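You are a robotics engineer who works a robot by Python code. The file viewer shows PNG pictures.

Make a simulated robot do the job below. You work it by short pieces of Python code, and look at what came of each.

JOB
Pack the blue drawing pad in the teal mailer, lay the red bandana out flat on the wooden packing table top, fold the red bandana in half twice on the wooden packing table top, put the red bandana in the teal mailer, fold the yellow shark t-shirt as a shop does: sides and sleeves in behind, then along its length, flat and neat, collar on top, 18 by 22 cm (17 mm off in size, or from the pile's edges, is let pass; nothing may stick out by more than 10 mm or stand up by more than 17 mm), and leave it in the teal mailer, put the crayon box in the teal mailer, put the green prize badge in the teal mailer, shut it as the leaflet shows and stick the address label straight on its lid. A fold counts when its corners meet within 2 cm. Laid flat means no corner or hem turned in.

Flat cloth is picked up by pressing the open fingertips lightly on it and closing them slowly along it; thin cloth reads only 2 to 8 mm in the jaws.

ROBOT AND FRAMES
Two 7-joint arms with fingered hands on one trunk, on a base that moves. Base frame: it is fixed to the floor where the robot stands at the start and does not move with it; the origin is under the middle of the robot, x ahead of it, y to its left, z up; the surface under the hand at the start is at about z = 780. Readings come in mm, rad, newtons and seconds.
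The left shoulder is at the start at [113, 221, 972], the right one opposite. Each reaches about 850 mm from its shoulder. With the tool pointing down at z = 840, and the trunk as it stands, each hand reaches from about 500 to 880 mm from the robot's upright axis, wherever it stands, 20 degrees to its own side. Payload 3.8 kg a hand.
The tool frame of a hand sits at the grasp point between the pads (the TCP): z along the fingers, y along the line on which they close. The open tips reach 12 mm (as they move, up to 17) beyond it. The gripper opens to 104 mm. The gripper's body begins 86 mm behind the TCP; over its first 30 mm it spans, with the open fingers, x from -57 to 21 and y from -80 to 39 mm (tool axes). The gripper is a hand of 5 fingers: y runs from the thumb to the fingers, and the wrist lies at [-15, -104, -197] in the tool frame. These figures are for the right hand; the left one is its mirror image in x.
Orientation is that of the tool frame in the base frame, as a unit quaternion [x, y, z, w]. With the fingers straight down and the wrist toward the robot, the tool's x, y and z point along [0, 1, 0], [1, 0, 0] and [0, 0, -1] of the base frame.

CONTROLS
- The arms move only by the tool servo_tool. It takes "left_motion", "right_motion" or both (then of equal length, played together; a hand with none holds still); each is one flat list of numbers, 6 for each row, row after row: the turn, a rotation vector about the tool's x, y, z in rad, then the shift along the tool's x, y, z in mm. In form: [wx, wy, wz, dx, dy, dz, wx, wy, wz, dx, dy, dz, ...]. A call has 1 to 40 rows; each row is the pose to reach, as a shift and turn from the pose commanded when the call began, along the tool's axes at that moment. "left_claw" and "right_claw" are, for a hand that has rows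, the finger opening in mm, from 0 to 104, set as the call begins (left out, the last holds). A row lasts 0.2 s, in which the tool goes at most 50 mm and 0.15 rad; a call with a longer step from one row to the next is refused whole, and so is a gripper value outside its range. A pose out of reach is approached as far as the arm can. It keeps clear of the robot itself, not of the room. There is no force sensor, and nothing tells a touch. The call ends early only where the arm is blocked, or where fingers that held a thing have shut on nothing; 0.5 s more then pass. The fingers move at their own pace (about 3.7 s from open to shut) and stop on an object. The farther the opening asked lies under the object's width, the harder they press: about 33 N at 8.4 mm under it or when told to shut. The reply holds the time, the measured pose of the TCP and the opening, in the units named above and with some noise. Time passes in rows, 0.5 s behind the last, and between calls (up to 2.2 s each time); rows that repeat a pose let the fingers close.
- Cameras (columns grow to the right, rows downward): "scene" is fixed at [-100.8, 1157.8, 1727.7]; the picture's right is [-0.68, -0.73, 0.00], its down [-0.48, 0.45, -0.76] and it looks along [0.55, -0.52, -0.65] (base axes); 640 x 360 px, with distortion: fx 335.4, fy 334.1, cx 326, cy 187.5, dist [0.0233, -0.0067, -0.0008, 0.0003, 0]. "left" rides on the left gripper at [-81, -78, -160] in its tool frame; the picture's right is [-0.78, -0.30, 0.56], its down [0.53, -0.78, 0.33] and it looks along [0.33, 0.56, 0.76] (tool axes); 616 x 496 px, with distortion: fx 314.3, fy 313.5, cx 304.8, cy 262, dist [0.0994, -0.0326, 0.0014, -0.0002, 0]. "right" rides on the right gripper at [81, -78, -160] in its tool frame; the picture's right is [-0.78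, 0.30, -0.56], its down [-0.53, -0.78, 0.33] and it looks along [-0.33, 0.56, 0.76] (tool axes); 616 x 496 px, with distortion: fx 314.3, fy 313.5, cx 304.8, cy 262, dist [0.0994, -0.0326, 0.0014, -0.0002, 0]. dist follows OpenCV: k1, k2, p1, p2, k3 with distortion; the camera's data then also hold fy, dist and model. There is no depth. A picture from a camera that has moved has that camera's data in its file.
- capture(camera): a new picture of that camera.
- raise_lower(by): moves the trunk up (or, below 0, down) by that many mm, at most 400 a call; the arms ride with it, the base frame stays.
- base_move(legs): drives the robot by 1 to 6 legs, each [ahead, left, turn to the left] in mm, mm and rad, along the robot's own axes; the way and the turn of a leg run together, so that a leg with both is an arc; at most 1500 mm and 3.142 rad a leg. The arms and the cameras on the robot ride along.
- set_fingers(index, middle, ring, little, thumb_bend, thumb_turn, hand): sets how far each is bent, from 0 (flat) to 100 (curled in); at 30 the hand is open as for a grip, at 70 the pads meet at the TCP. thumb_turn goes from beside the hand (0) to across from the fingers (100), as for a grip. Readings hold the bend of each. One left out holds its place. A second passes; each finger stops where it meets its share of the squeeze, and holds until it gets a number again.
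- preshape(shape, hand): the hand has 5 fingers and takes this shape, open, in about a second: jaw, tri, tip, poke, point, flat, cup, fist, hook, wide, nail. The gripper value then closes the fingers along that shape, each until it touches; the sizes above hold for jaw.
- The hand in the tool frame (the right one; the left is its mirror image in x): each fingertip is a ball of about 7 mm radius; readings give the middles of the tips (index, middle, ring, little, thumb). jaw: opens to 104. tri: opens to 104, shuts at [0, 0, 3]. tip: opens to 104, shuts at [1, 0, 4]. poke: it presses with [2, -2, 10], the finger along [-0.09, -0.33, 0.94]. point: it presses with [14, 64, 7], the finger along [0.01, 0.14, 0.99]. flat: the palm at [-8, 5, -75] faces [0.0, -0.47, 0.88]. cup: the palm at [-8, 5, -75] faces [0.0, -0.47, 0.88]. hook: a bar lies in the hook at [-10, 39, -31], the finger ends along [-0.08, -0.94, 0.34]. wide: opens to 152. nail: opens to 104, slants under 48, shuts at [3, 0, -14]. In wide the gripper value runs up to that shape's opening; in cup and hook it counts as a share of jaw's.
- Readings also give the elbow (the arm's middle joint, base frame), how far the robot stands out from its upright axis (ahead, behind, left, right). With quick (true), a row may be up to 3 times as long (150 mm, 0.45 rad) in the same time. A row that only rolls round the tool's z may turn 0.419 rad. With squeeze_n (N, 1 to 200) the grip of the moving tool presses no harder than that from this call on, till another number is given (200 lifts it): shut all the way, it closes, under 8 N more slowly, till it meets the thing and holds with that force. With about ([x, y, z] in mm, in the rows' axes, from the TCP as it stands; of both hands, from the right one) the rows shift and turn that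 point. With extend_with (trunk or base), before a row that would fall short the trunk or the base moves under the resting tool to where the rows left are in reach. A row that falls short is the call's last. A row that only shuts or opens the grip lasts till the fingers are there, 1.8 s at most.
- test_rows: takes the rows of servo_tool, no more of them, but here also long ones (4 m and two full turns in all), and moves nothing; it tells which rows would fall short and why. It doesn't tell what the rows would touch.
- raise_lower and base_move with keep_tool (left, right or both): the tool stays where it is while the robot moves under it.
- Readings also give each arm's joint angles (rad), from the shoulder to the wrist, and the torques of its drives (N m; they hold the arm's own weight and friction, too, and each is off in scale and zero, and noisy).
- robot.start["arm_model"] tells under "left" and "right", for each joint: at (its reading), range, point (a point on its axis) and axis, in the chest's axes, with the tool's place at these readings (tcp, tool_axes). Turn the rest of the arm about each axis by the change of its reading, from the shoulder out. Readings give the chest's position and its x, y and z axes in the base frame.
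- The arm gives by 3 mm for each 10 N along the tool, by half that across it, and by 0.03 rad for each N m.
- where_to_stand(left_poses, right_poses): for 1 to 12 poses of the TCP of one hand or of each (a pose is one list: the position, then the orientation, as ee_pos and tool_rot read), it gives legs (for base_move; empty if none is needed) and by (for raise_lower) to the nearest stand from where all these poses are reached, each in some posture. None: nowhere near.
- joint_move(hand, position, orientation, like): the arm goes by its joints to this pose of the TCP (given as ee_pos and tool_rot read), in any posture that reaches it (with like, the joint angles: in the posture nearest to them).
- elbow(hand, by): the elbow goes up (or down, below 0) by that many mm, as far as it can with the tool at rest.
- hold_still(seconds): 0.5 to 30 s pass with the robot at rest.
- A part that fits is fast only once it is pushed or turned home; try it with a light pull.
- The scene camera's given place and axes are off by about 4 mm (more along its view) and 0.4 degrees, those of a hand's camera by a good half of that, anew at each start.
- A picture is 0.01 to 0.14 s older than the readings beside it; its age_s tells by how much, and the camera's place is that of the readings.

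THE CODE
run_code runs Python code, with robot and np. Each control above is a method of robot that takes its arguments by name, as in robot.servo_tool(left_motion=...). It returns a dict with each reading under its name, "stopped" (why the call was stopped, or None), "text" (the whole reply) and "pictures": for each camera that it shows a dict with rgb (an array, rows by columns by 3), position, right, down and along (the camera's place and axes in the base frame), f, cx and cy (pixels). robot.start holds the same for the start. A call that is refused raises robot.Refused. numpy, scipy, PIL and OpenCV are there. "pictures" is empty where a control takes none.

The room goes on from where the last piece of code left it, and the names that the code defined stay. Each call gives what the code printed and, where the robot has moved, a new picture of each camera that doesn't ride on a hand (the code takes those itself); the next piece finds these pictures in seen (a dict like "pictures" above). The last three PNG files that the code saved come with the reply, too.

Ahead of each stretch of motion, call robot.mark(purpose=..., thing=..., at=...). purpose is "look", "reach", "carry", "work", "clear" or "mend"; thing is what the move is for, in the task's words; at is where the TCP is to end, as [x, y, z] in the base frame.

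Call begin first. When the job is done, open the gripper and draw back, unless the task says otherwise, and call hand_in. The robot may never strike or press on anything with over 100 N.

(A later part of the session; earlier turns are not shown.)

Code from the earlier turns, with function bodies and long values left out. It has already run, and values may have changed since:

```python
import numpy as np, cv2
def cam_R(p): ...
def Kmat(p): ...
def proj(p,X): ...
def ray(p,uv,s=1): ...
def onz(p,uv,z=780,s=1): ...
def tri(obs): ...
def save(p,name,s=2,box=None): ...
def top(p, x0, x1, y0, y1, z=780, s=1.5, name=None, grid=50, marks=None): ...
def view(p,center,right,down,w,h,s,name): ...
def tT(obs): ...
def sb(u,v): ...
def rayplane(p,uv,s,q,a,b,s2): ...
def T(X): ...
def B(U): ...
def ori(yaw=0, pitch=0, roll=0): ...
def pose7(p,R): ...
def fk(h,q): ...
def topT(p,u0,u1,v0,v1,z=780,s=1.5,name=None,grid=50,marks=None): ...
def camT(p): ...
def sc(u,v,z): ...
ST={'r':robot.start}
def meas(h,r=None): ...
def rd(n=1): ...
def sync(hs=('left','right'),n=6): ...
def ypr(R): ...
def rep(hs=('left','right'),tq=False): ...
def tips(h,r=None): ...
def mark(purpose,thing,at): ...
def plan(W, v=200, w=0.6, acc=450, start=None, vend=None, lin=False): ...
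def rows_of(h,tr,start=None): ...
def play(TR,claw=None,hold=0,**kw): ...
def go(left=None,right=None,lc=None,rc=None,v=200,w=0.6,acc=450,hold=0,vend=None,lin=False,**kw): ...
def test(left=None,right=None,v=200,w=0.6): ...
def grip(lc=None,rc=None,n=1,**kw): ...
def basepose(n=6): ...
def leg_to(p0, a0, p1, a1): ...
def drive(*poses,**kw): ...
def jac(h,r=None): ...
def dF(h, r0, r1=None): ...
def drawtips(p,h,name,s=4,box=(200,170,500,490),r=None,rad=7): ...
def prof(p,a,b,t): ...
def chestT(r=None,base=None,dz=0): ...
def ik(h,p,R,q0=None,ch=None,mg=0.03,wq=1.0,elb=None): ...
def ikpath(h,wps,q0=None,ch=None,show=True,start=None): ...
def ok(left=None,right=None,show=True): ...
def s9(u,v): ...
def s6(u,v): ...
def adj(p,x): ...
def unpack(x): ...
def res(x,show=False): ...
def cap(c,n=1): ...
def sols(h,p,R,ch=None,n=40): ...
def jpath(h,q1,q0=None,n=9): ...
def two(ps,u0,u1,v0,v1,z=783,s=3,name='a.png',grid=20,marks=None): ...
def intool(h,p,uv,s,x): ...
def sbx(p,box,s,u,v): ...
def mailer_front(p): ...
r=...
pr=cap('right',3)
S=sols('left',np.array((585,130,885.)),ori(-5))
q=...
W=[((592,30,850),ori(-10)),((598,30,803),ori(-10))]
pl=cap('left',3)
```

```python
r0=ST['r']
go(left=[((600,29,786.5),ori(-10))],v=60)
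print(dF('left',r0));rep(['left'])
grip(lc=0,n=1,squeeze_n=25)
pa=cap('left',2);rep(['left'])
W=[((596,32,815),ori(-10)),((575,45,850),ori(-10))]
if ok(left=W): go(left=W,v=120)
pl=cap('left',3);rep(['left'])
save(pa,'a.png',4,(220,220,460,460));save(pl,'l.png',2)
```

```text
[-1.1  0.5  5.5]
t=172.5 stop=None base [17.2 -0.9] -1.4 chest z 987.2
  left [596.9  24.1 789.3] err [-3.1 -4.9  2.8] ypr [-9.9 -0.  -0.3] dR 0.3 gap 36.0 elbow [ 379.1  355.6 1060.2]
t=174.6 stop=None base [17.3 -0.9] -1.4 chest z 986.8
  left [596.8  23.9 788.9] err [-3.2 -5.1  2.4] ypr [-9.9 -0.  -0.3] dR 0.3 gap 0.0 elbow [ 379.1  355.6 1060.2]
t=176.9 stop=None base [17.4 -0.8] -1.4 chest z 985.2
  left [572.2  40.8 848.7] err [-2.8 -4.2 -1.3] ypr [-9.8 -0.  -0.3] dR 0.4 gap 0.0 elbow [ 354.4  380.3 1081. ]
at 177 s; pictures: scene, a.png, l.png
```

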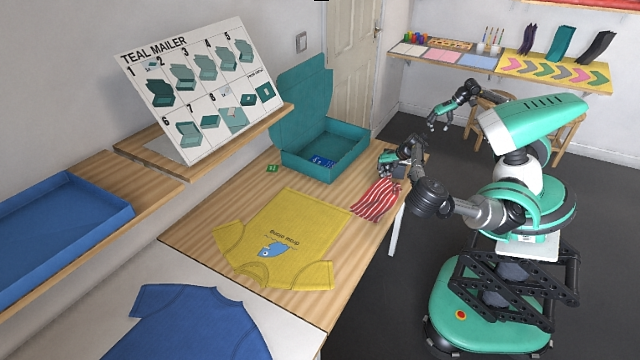

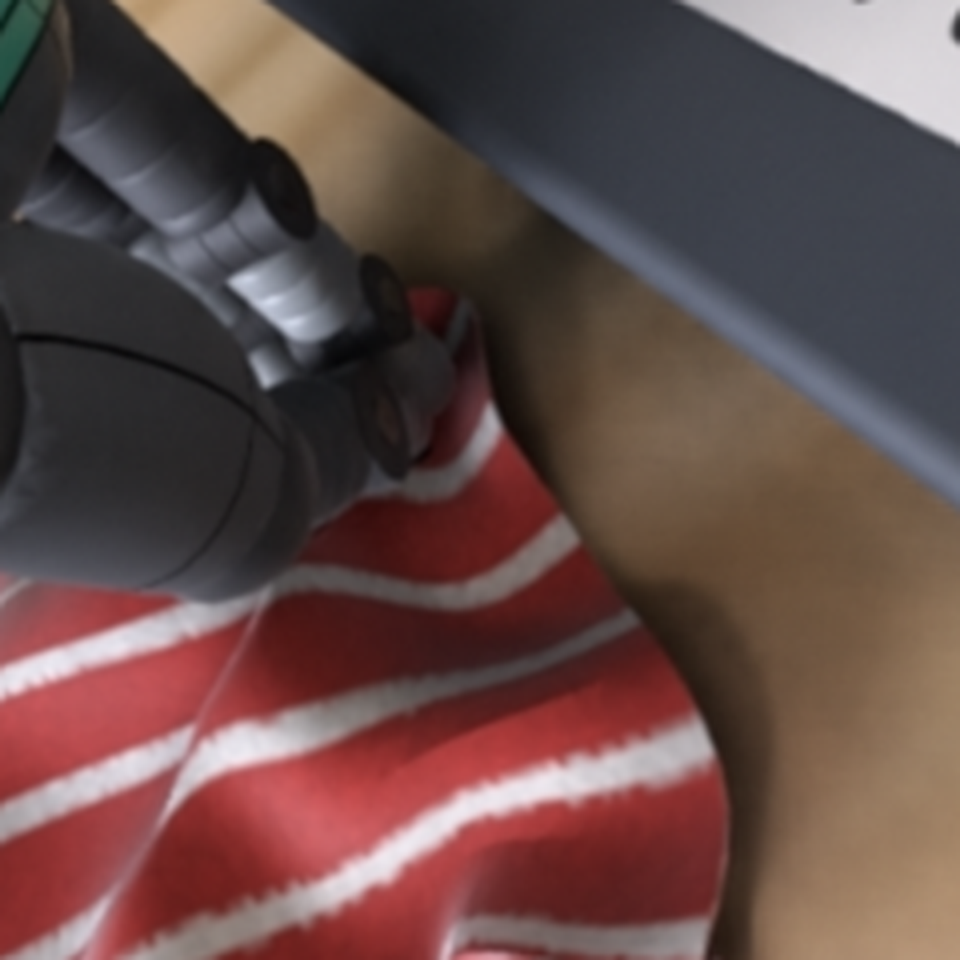

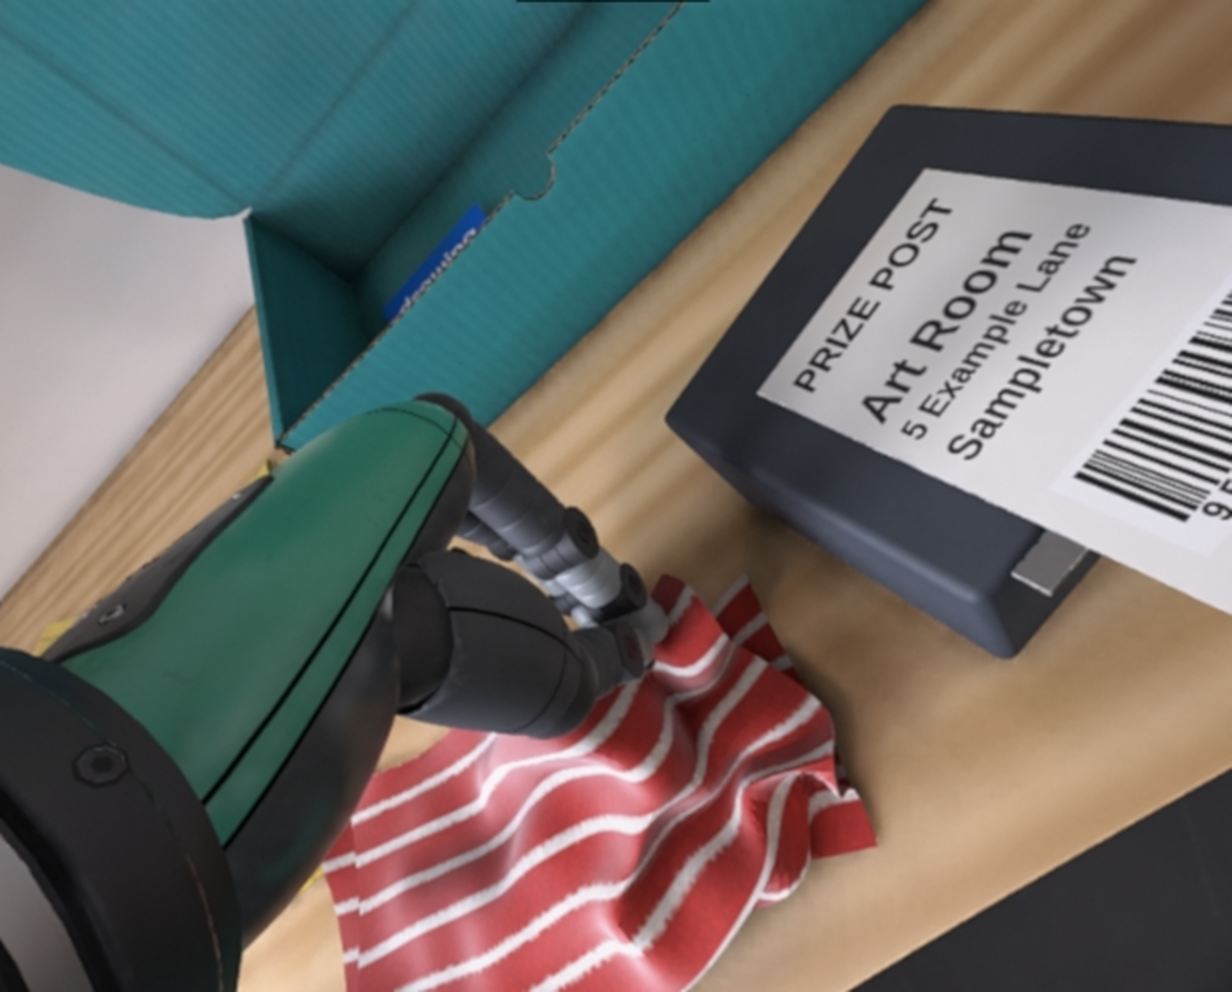

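```python
print(T(onz(pl,(748,577),781,2)),T(onz(pl,(876,845),781,2)))
topT(pl,460,680,-40,220,781,4,'t.png',50);save(pl,'a.png',6,(300,270,470,460))
ps=cap('scene',6);save(ps,'s.png',8,(335,150,445,240))
```

```text
[595.3  10.8 781. ] [500.1  30.5 781. ]
at 177 s; pictures: t.png, a.png, s.png
```

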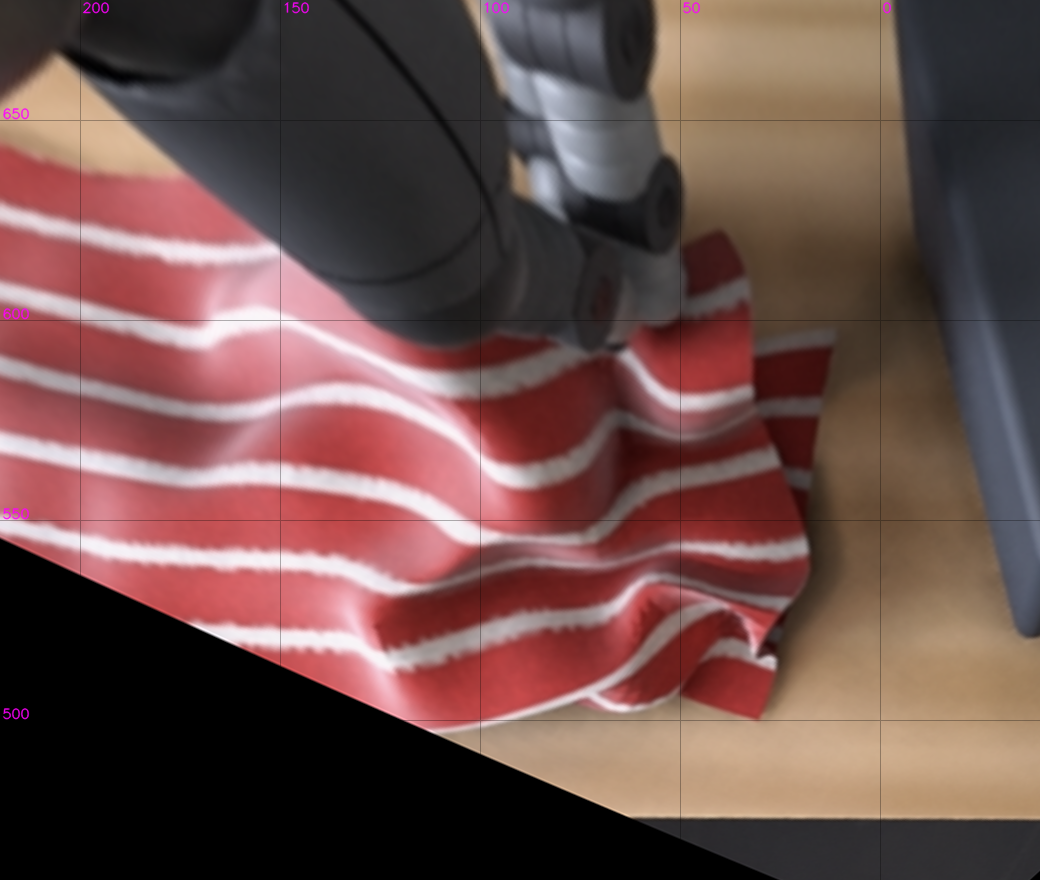

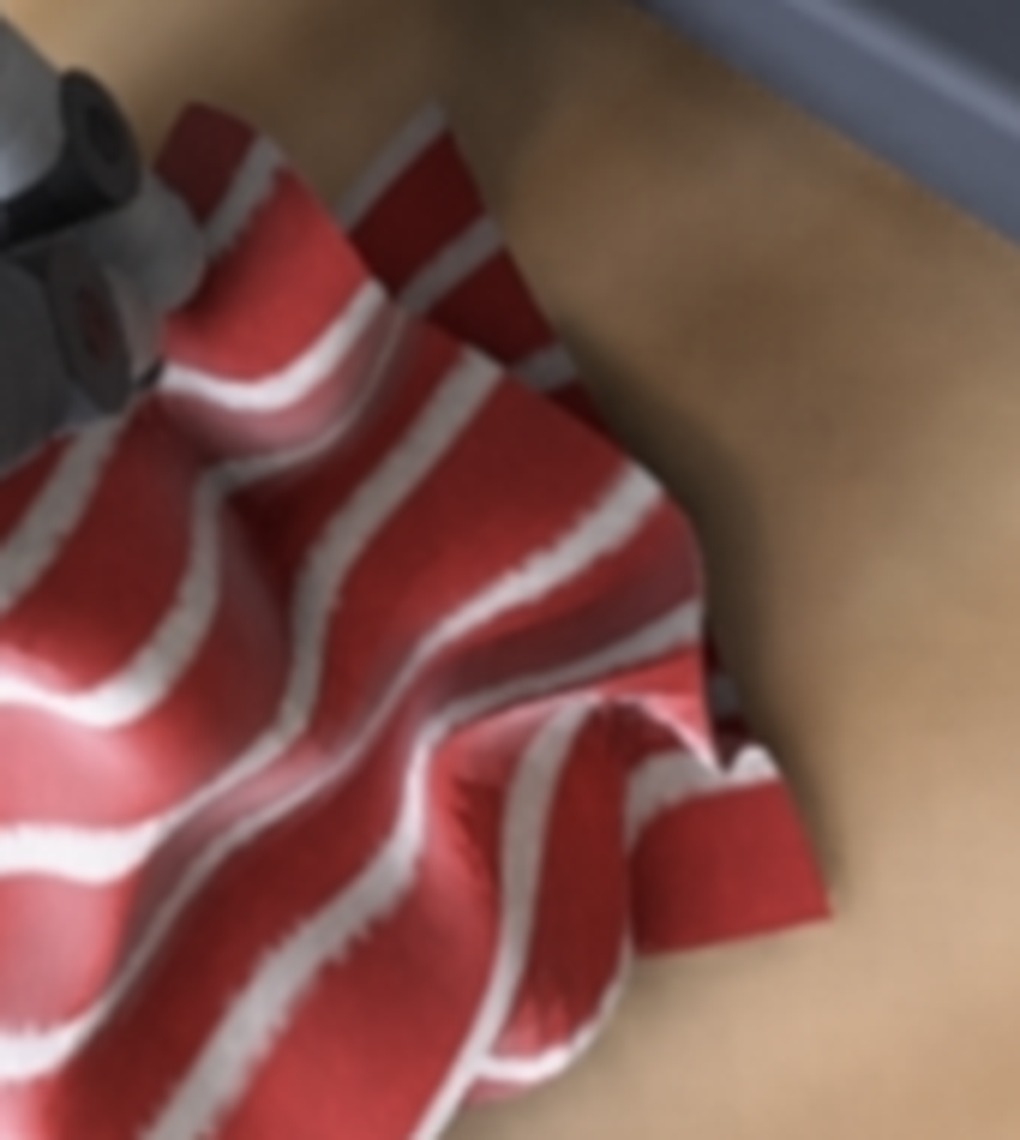

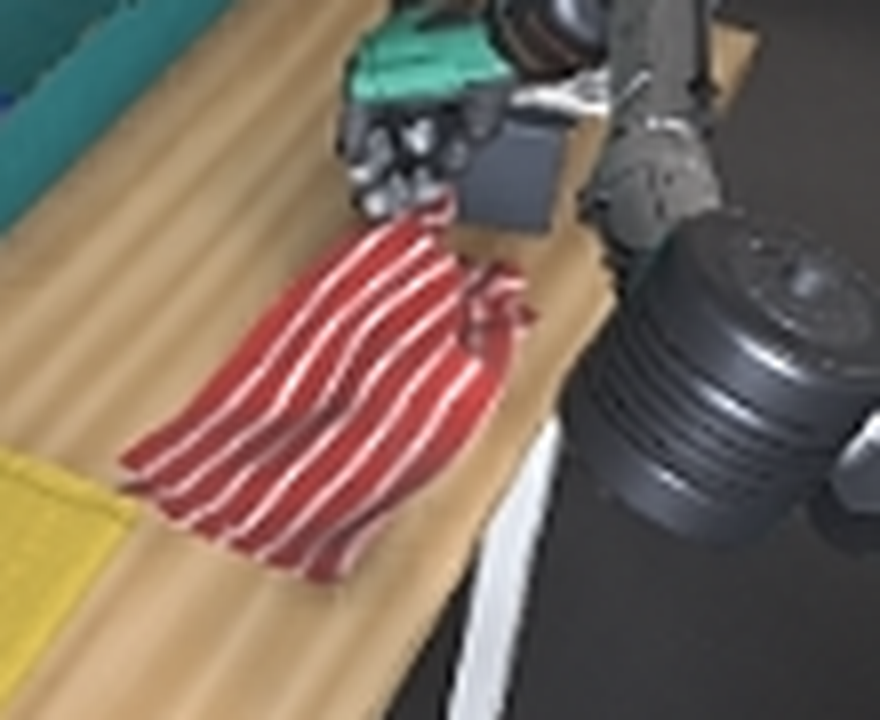

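```python
mark('mend','red bandana',(535,100,905))
W=[((555,70,885),ori(-10)),((535,100,905),ori(-10))]
if ok(left=W): go(left=W,v=120)
pl=cap('left',3);rep(['left'])
save(pl,'l.png',2)
ps=cap('scene',6);save(ps,'s.png',8,(335,150,445,240))
```

```text
t=178.4 stop=None base [17.4 -0.8] -1.4 chest z 985.2
  left [531.5  95.3 903.2] err [-3.5 -4.7 -1.8] ypr [-10.2   0.1  -0.1] dR 0.2 gap 0.0 elbow [ 301.5  431.8 1086.9]
at 179 s; pictures: scene, l.png, s.png
```

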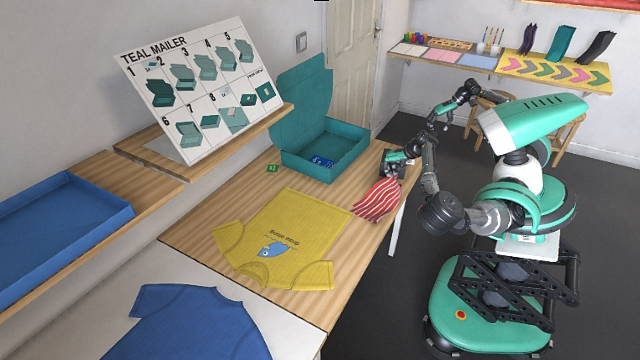

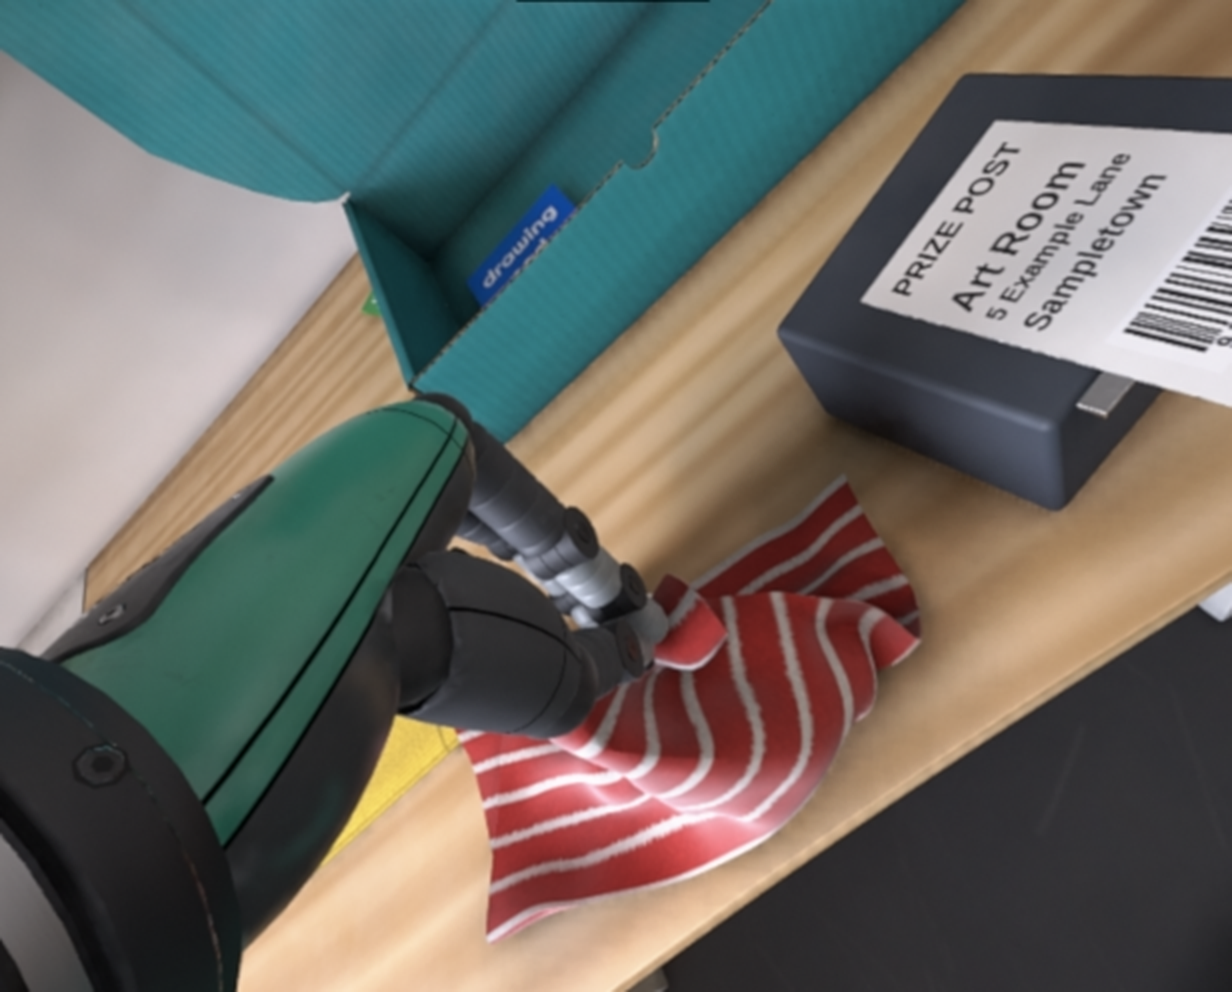

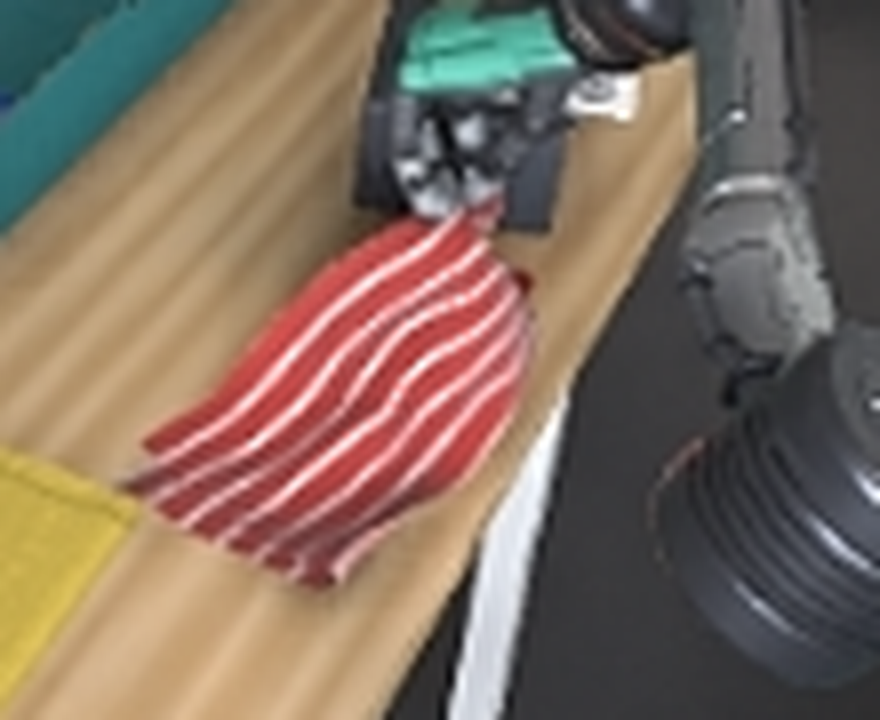

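```python
print(T(onz(pl,(846,476),781,2)))
mark('mend','red bandana',(520,60,850))
W=[((505,88,885),ori(-10,-4)),((500,70,862),ori(-10,-4)),((520,56,842),ori(-10,-3))]
if ok(left=W): go(left=W,v=100)
pl=cap('left',3);rep(['left'])
save(pl,'l.png',2)
ps=cap('scene',6);save(ps,'s.png',8,(335,150,445,240))
```

```text
[590.    7.3 781. ]
t=180.6 stop=None base [17.3 -0.8] -1.4 chest z 985.1
  left [517.1  51.2 839.8] err [-2.9 -4.8 -2.2] ypr [-10.2  -3.1   0. ] dR 0.3 gap 0.0 elbow [ 338.6  396.7 1085.9]
at 181 s; pictures: scene, l.png, s.png
```

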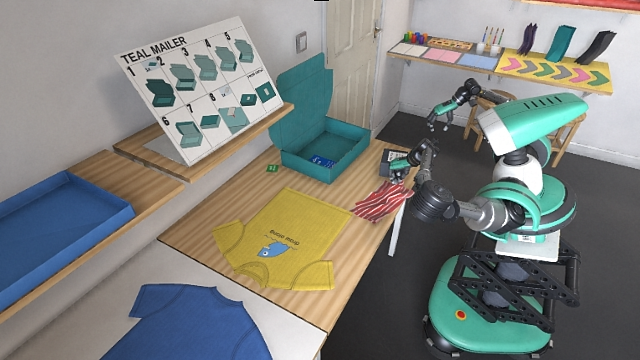

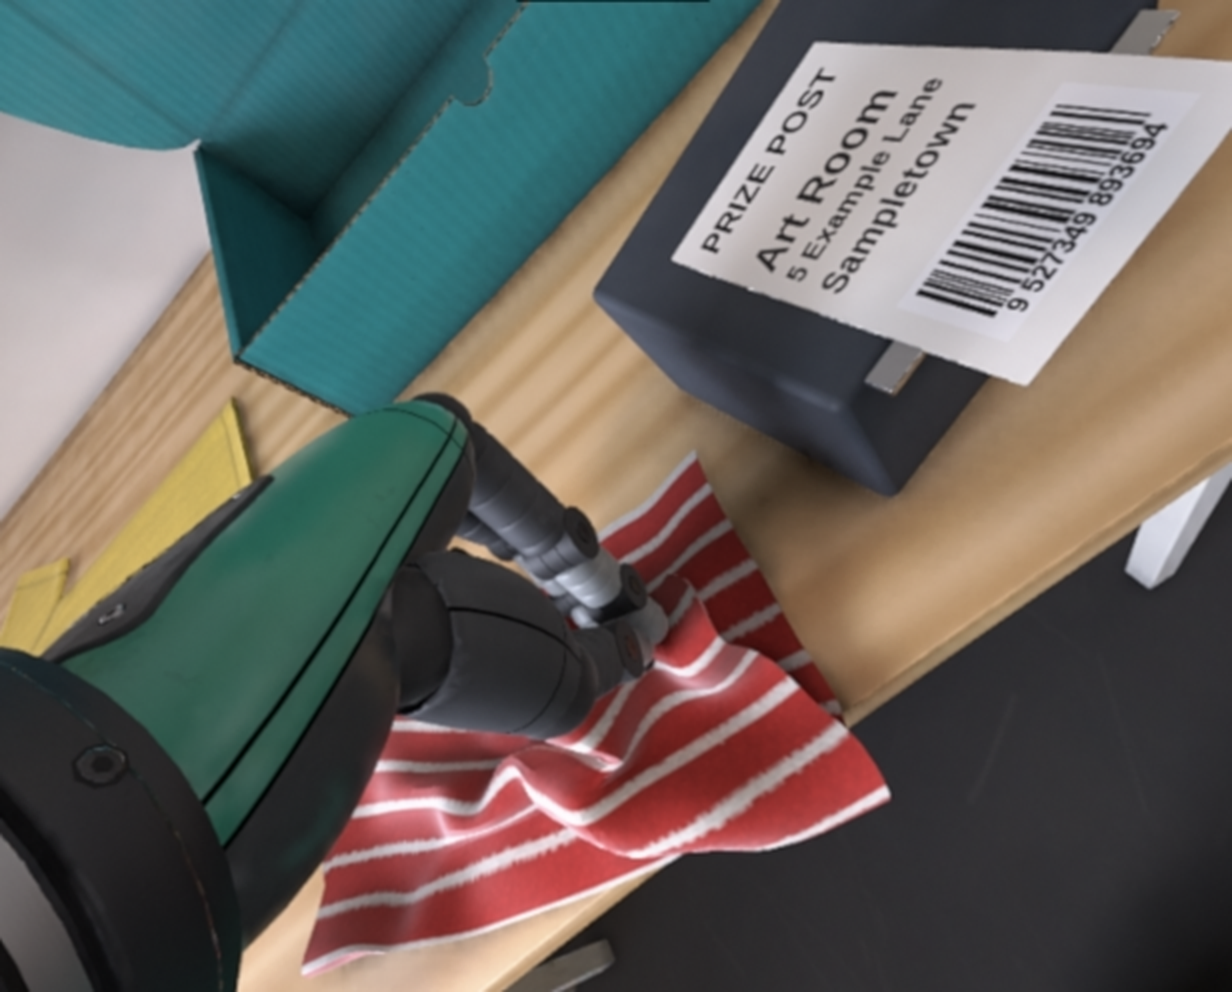

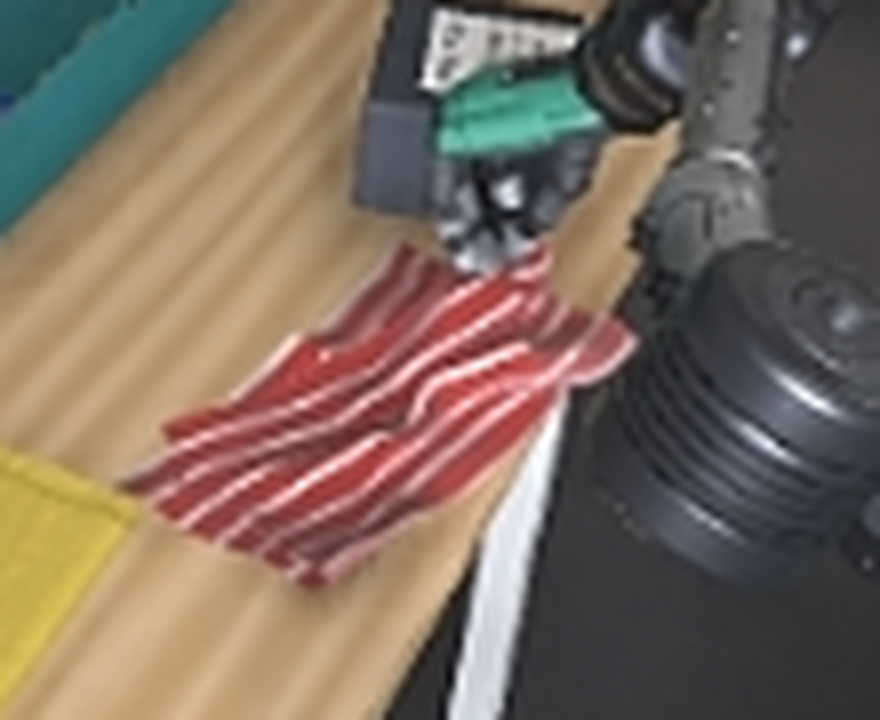

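```python
mark('mend','red bandana',(575,37,800))
W=[((550,58,825),ori(-10,-1)),((575,42,801),ori(-10,0))]
if ok(left=W): go(left=W,v=100)
pl=cap('left',3);rep(['left'])
save(pl,'l.png',2)
ps=cap('scene',6);save(ps,'s.png',8,(335,150,445,240))
topT(pl,430,680,-40,300,782,3,'t.png',50)
```

```text
t=182.2 stop=None base [17.3 -0.8] -1.4 chest z 985.6
  left [572.   37.7 798.9] err [-3.  -4.3 -2.1] ypr [-10.2   0.2  -0. ] dR 0.2 gap 0.0 elbow [ 365.2  374.7 1066.1]
at 182 s; pictures: scene, l.png, s.png, t.png
```

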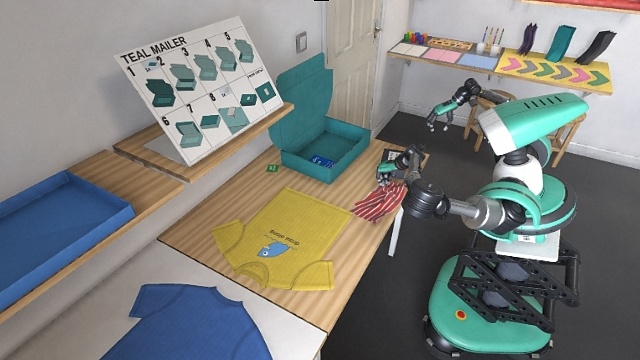

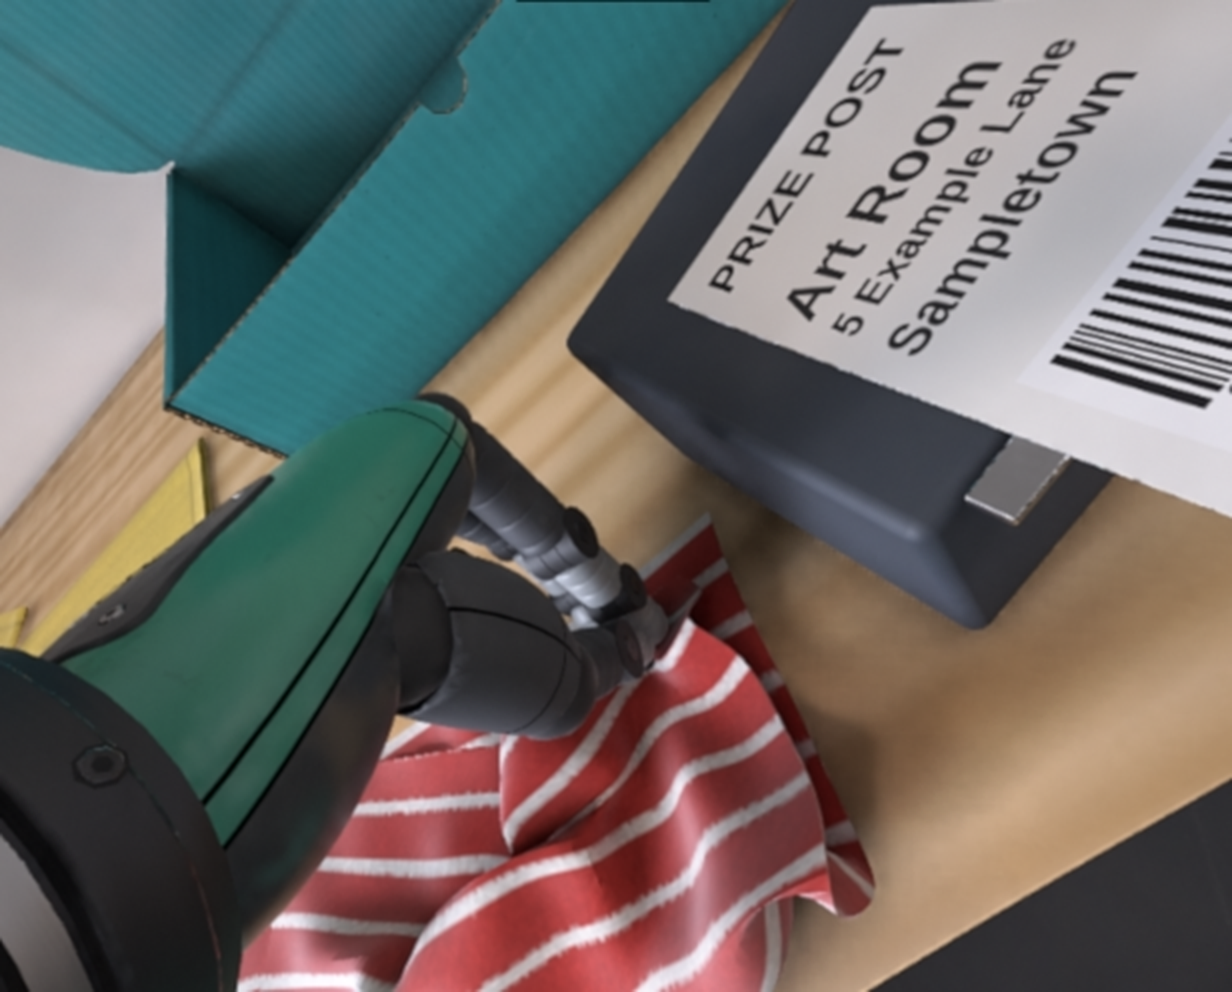

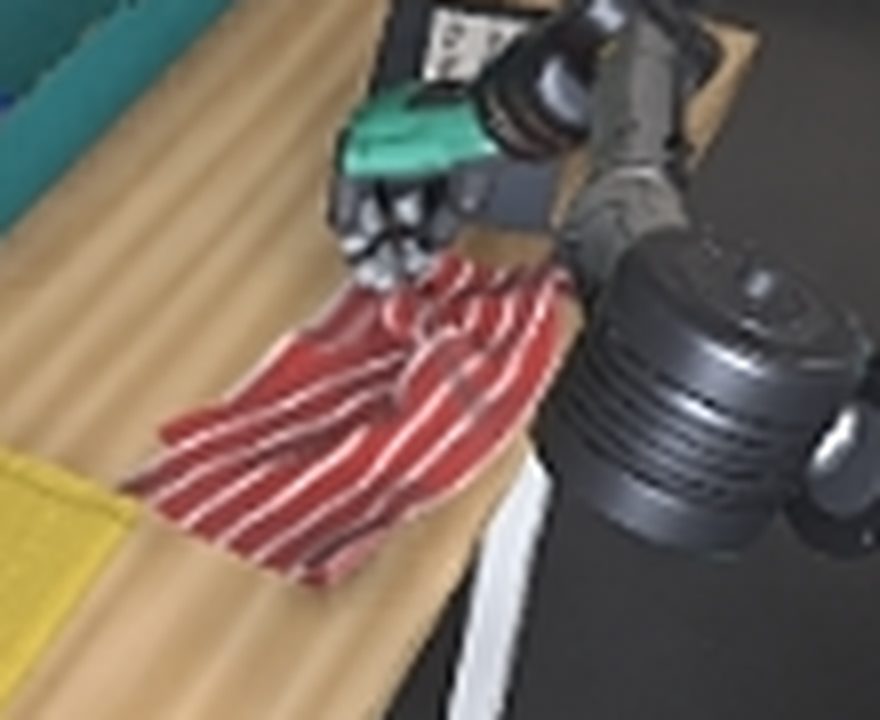

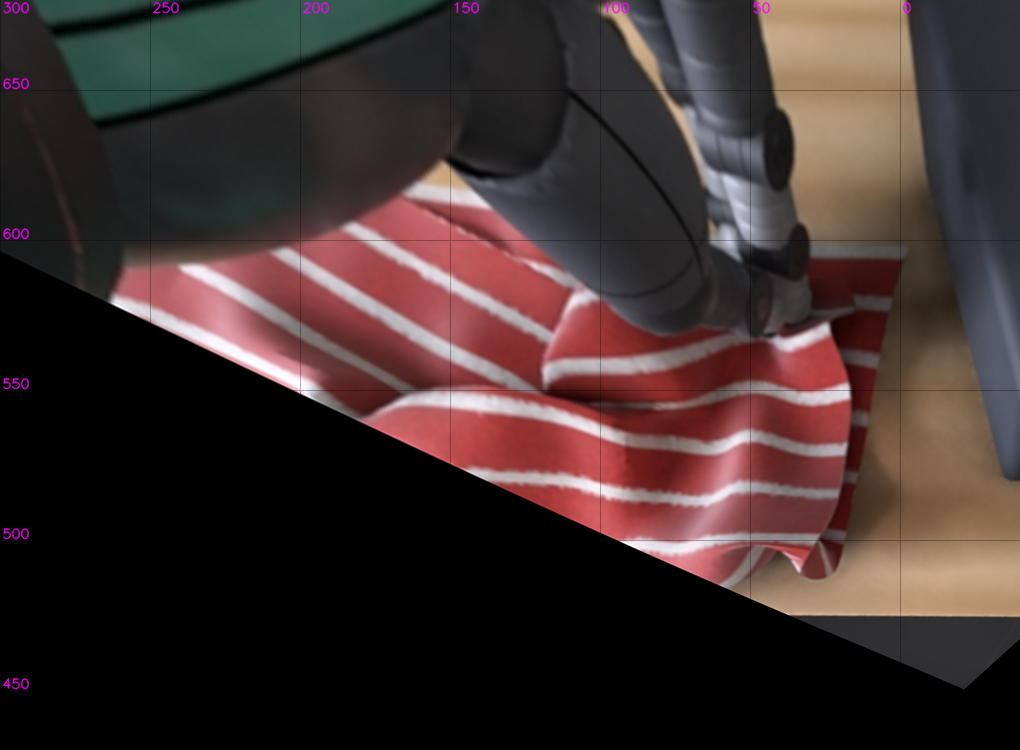

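```python
for e,R in [((445,10,850),ori(-20,-10)),((450,15,850),ori(-30,-5)),((440,20,860),ori(-35,-15)),((460,0,870),ori(-35,-10)),((430,30,850),ori(-30,-20))]:
    print(e,ok(left=[((530,40,840),ori(-15,-3)),(e,R),((500,85,815),ori(-20,-5))]))
```

```text
(445, 10, 850) True
(450, 15, 850) True
(440, 20, 860) True
(460, 0, 870) True
(430, 30, 850) True
at 182 s; pictures: scene
```

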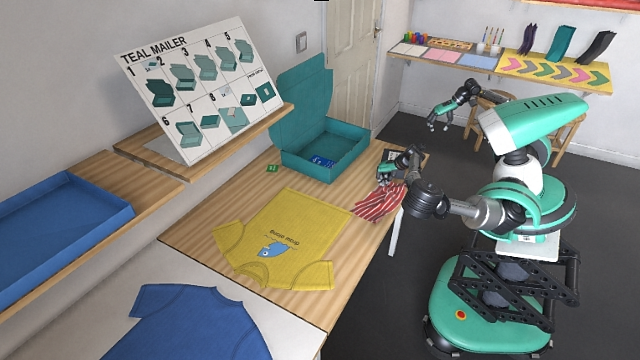

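```python
mark('mend','red bandana',(445,15,850))
W=[((530,42,842),ori(-15,-3)),((445,18,855),ori(-22,-10))]
if ok(left=W): go(left=W,v=150)
pl=cap('left',3);rep(['left'])
save(pl,'l.png',2)
ps=cap('scene',6);save(ps,'s.png',8,(335,150,445,240))
topT(ps,430,700,-40,330,782,3,'t.png',50)
```

```text
t=184.0 stop=None base [17.4 -0.8] -1.4 chest z 985.5
  left [441.6  13.3 853. ] err [-3.4 -4.7 -2. ] ypr [-22.  -10.1   0.1] dR 0.1 gap 0.0 elbow [ 346.   377.8 1098.8]
at 184 s; pictures: scene, l.png, s.png, t.png
```

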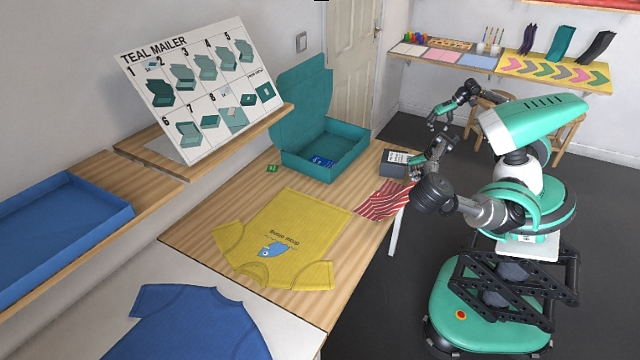

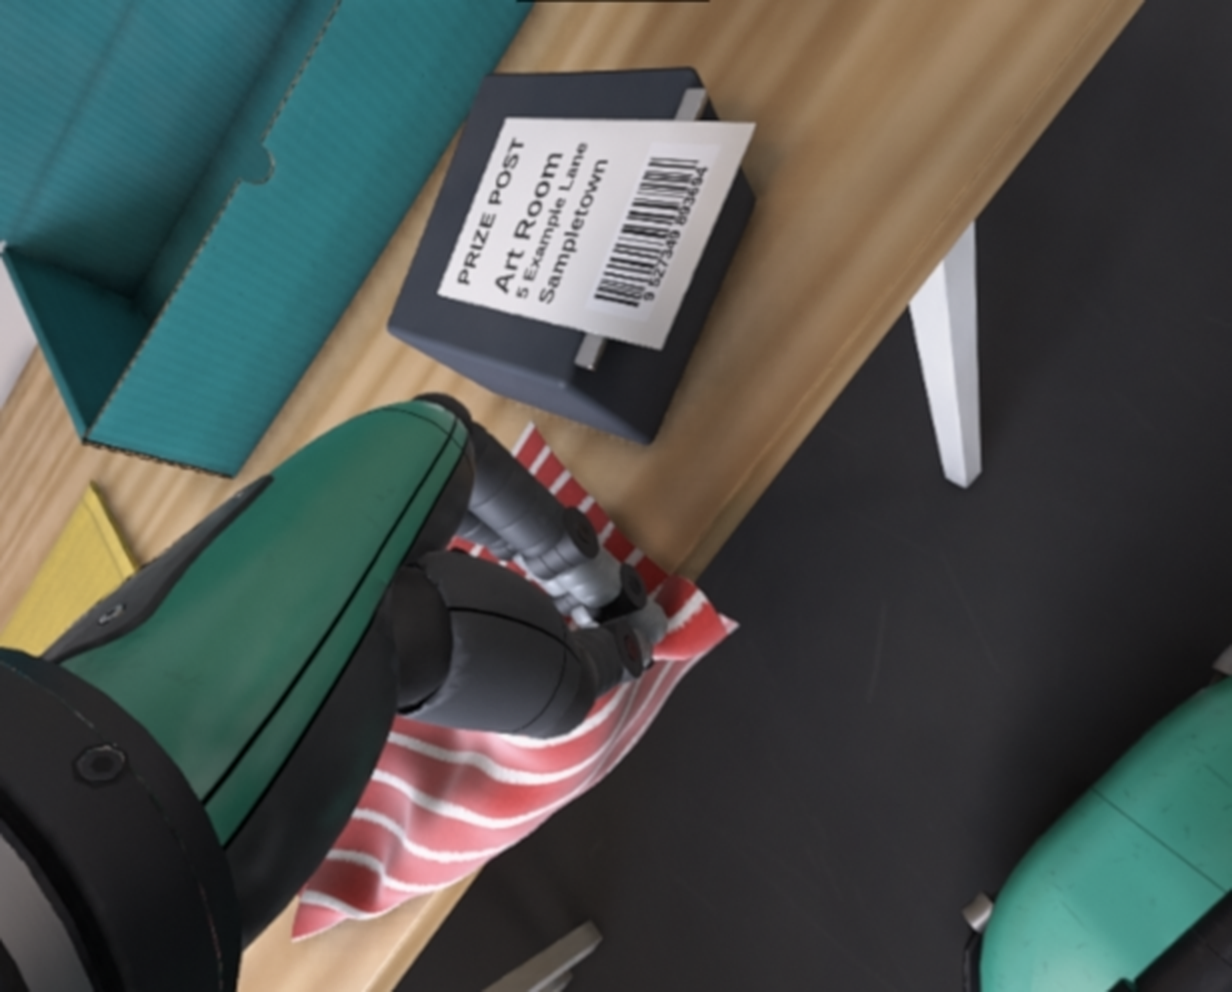

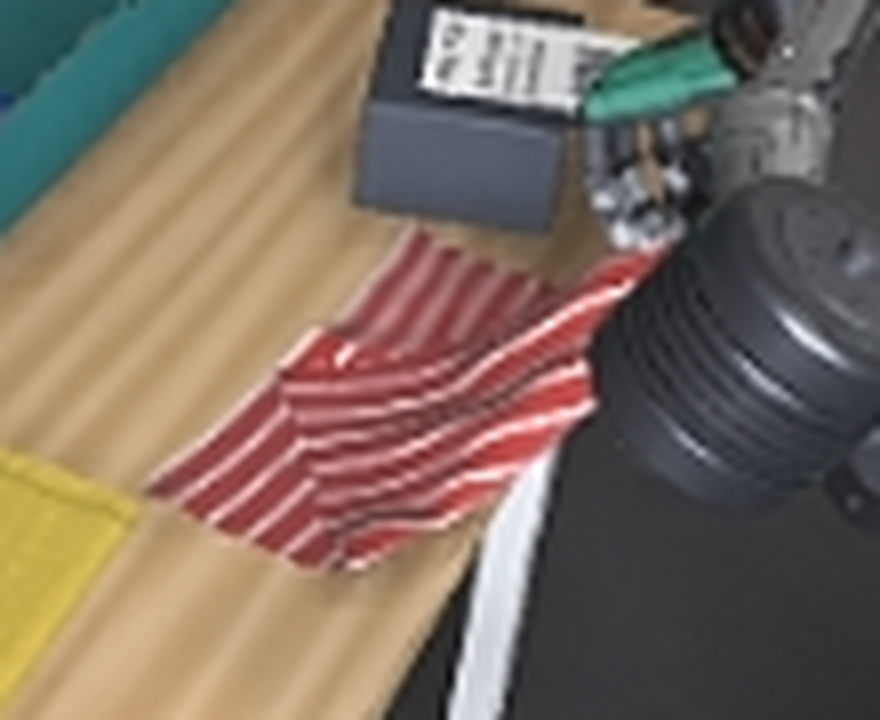

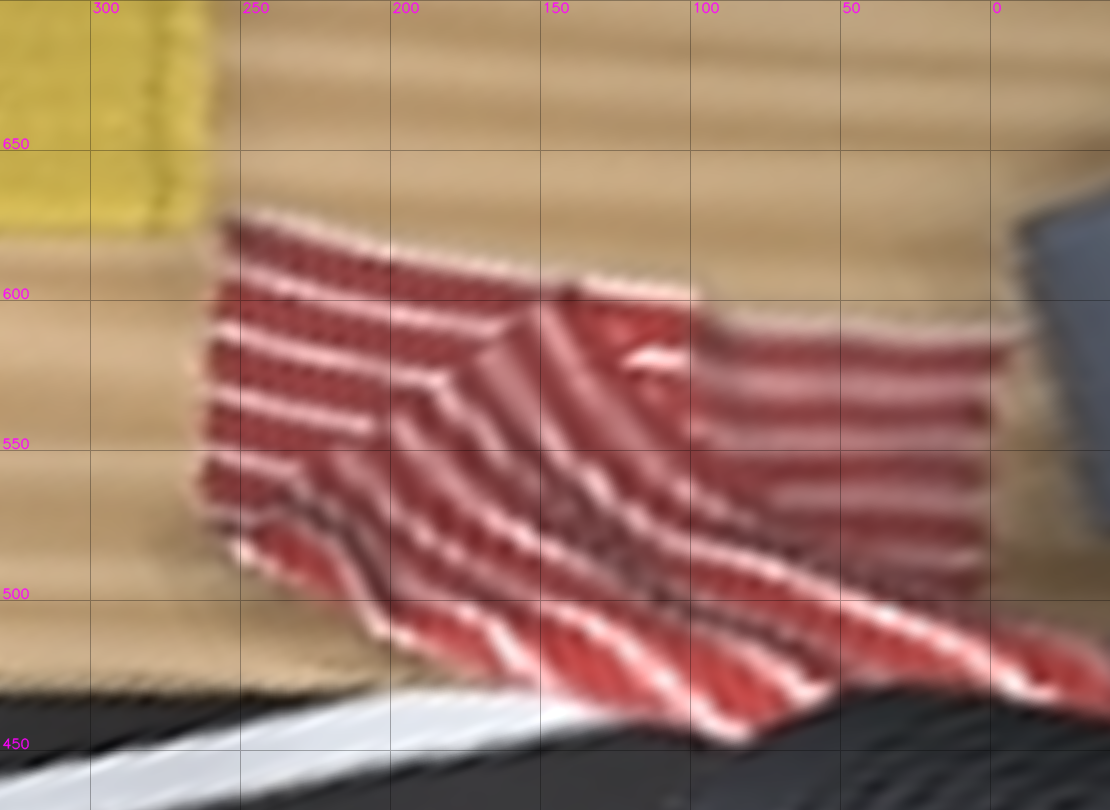

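```python
mark('mend','red bandana',(520,70,815))
W=[((485,50,850),ori(-20,-8)),((525,72,812),ori(-18,-3))]
if ok(left=W):
    go(left=W,v=150)
    grip(lc=36,n=1)
    mark('mend','red bandana',(618,232,815))
    W=[((530,85,860),ori(-18,-3)),((590,190,860),ori(-16,0)),((618,234,820),ori(-15,0))]
    if ok(left=W): go(left=W,v=200)
pl=cap('left',3);rep(['left'])
save(pl,'l.png',2)
ps=cap('scene',6);save(ps,'s.png',8,(335,150,445,240))
topT(pl,450,700,-40,330,782,3,'t.png',50,[t[:2] for t in tips('left')])
```

```text
t=189.4 stop=None base [17.3 -0.9] -1.4 chest z 984.7
  left [615.6 230.  818.4] err [-2.4 -4.  -1.6] ypr [-15.3   0.1   0.1] dR 0.3 gap 35.6 elbow [ 262.   479.  1020.9]
at 189 s; pictures: scene, l.png, s.png, t.png
```

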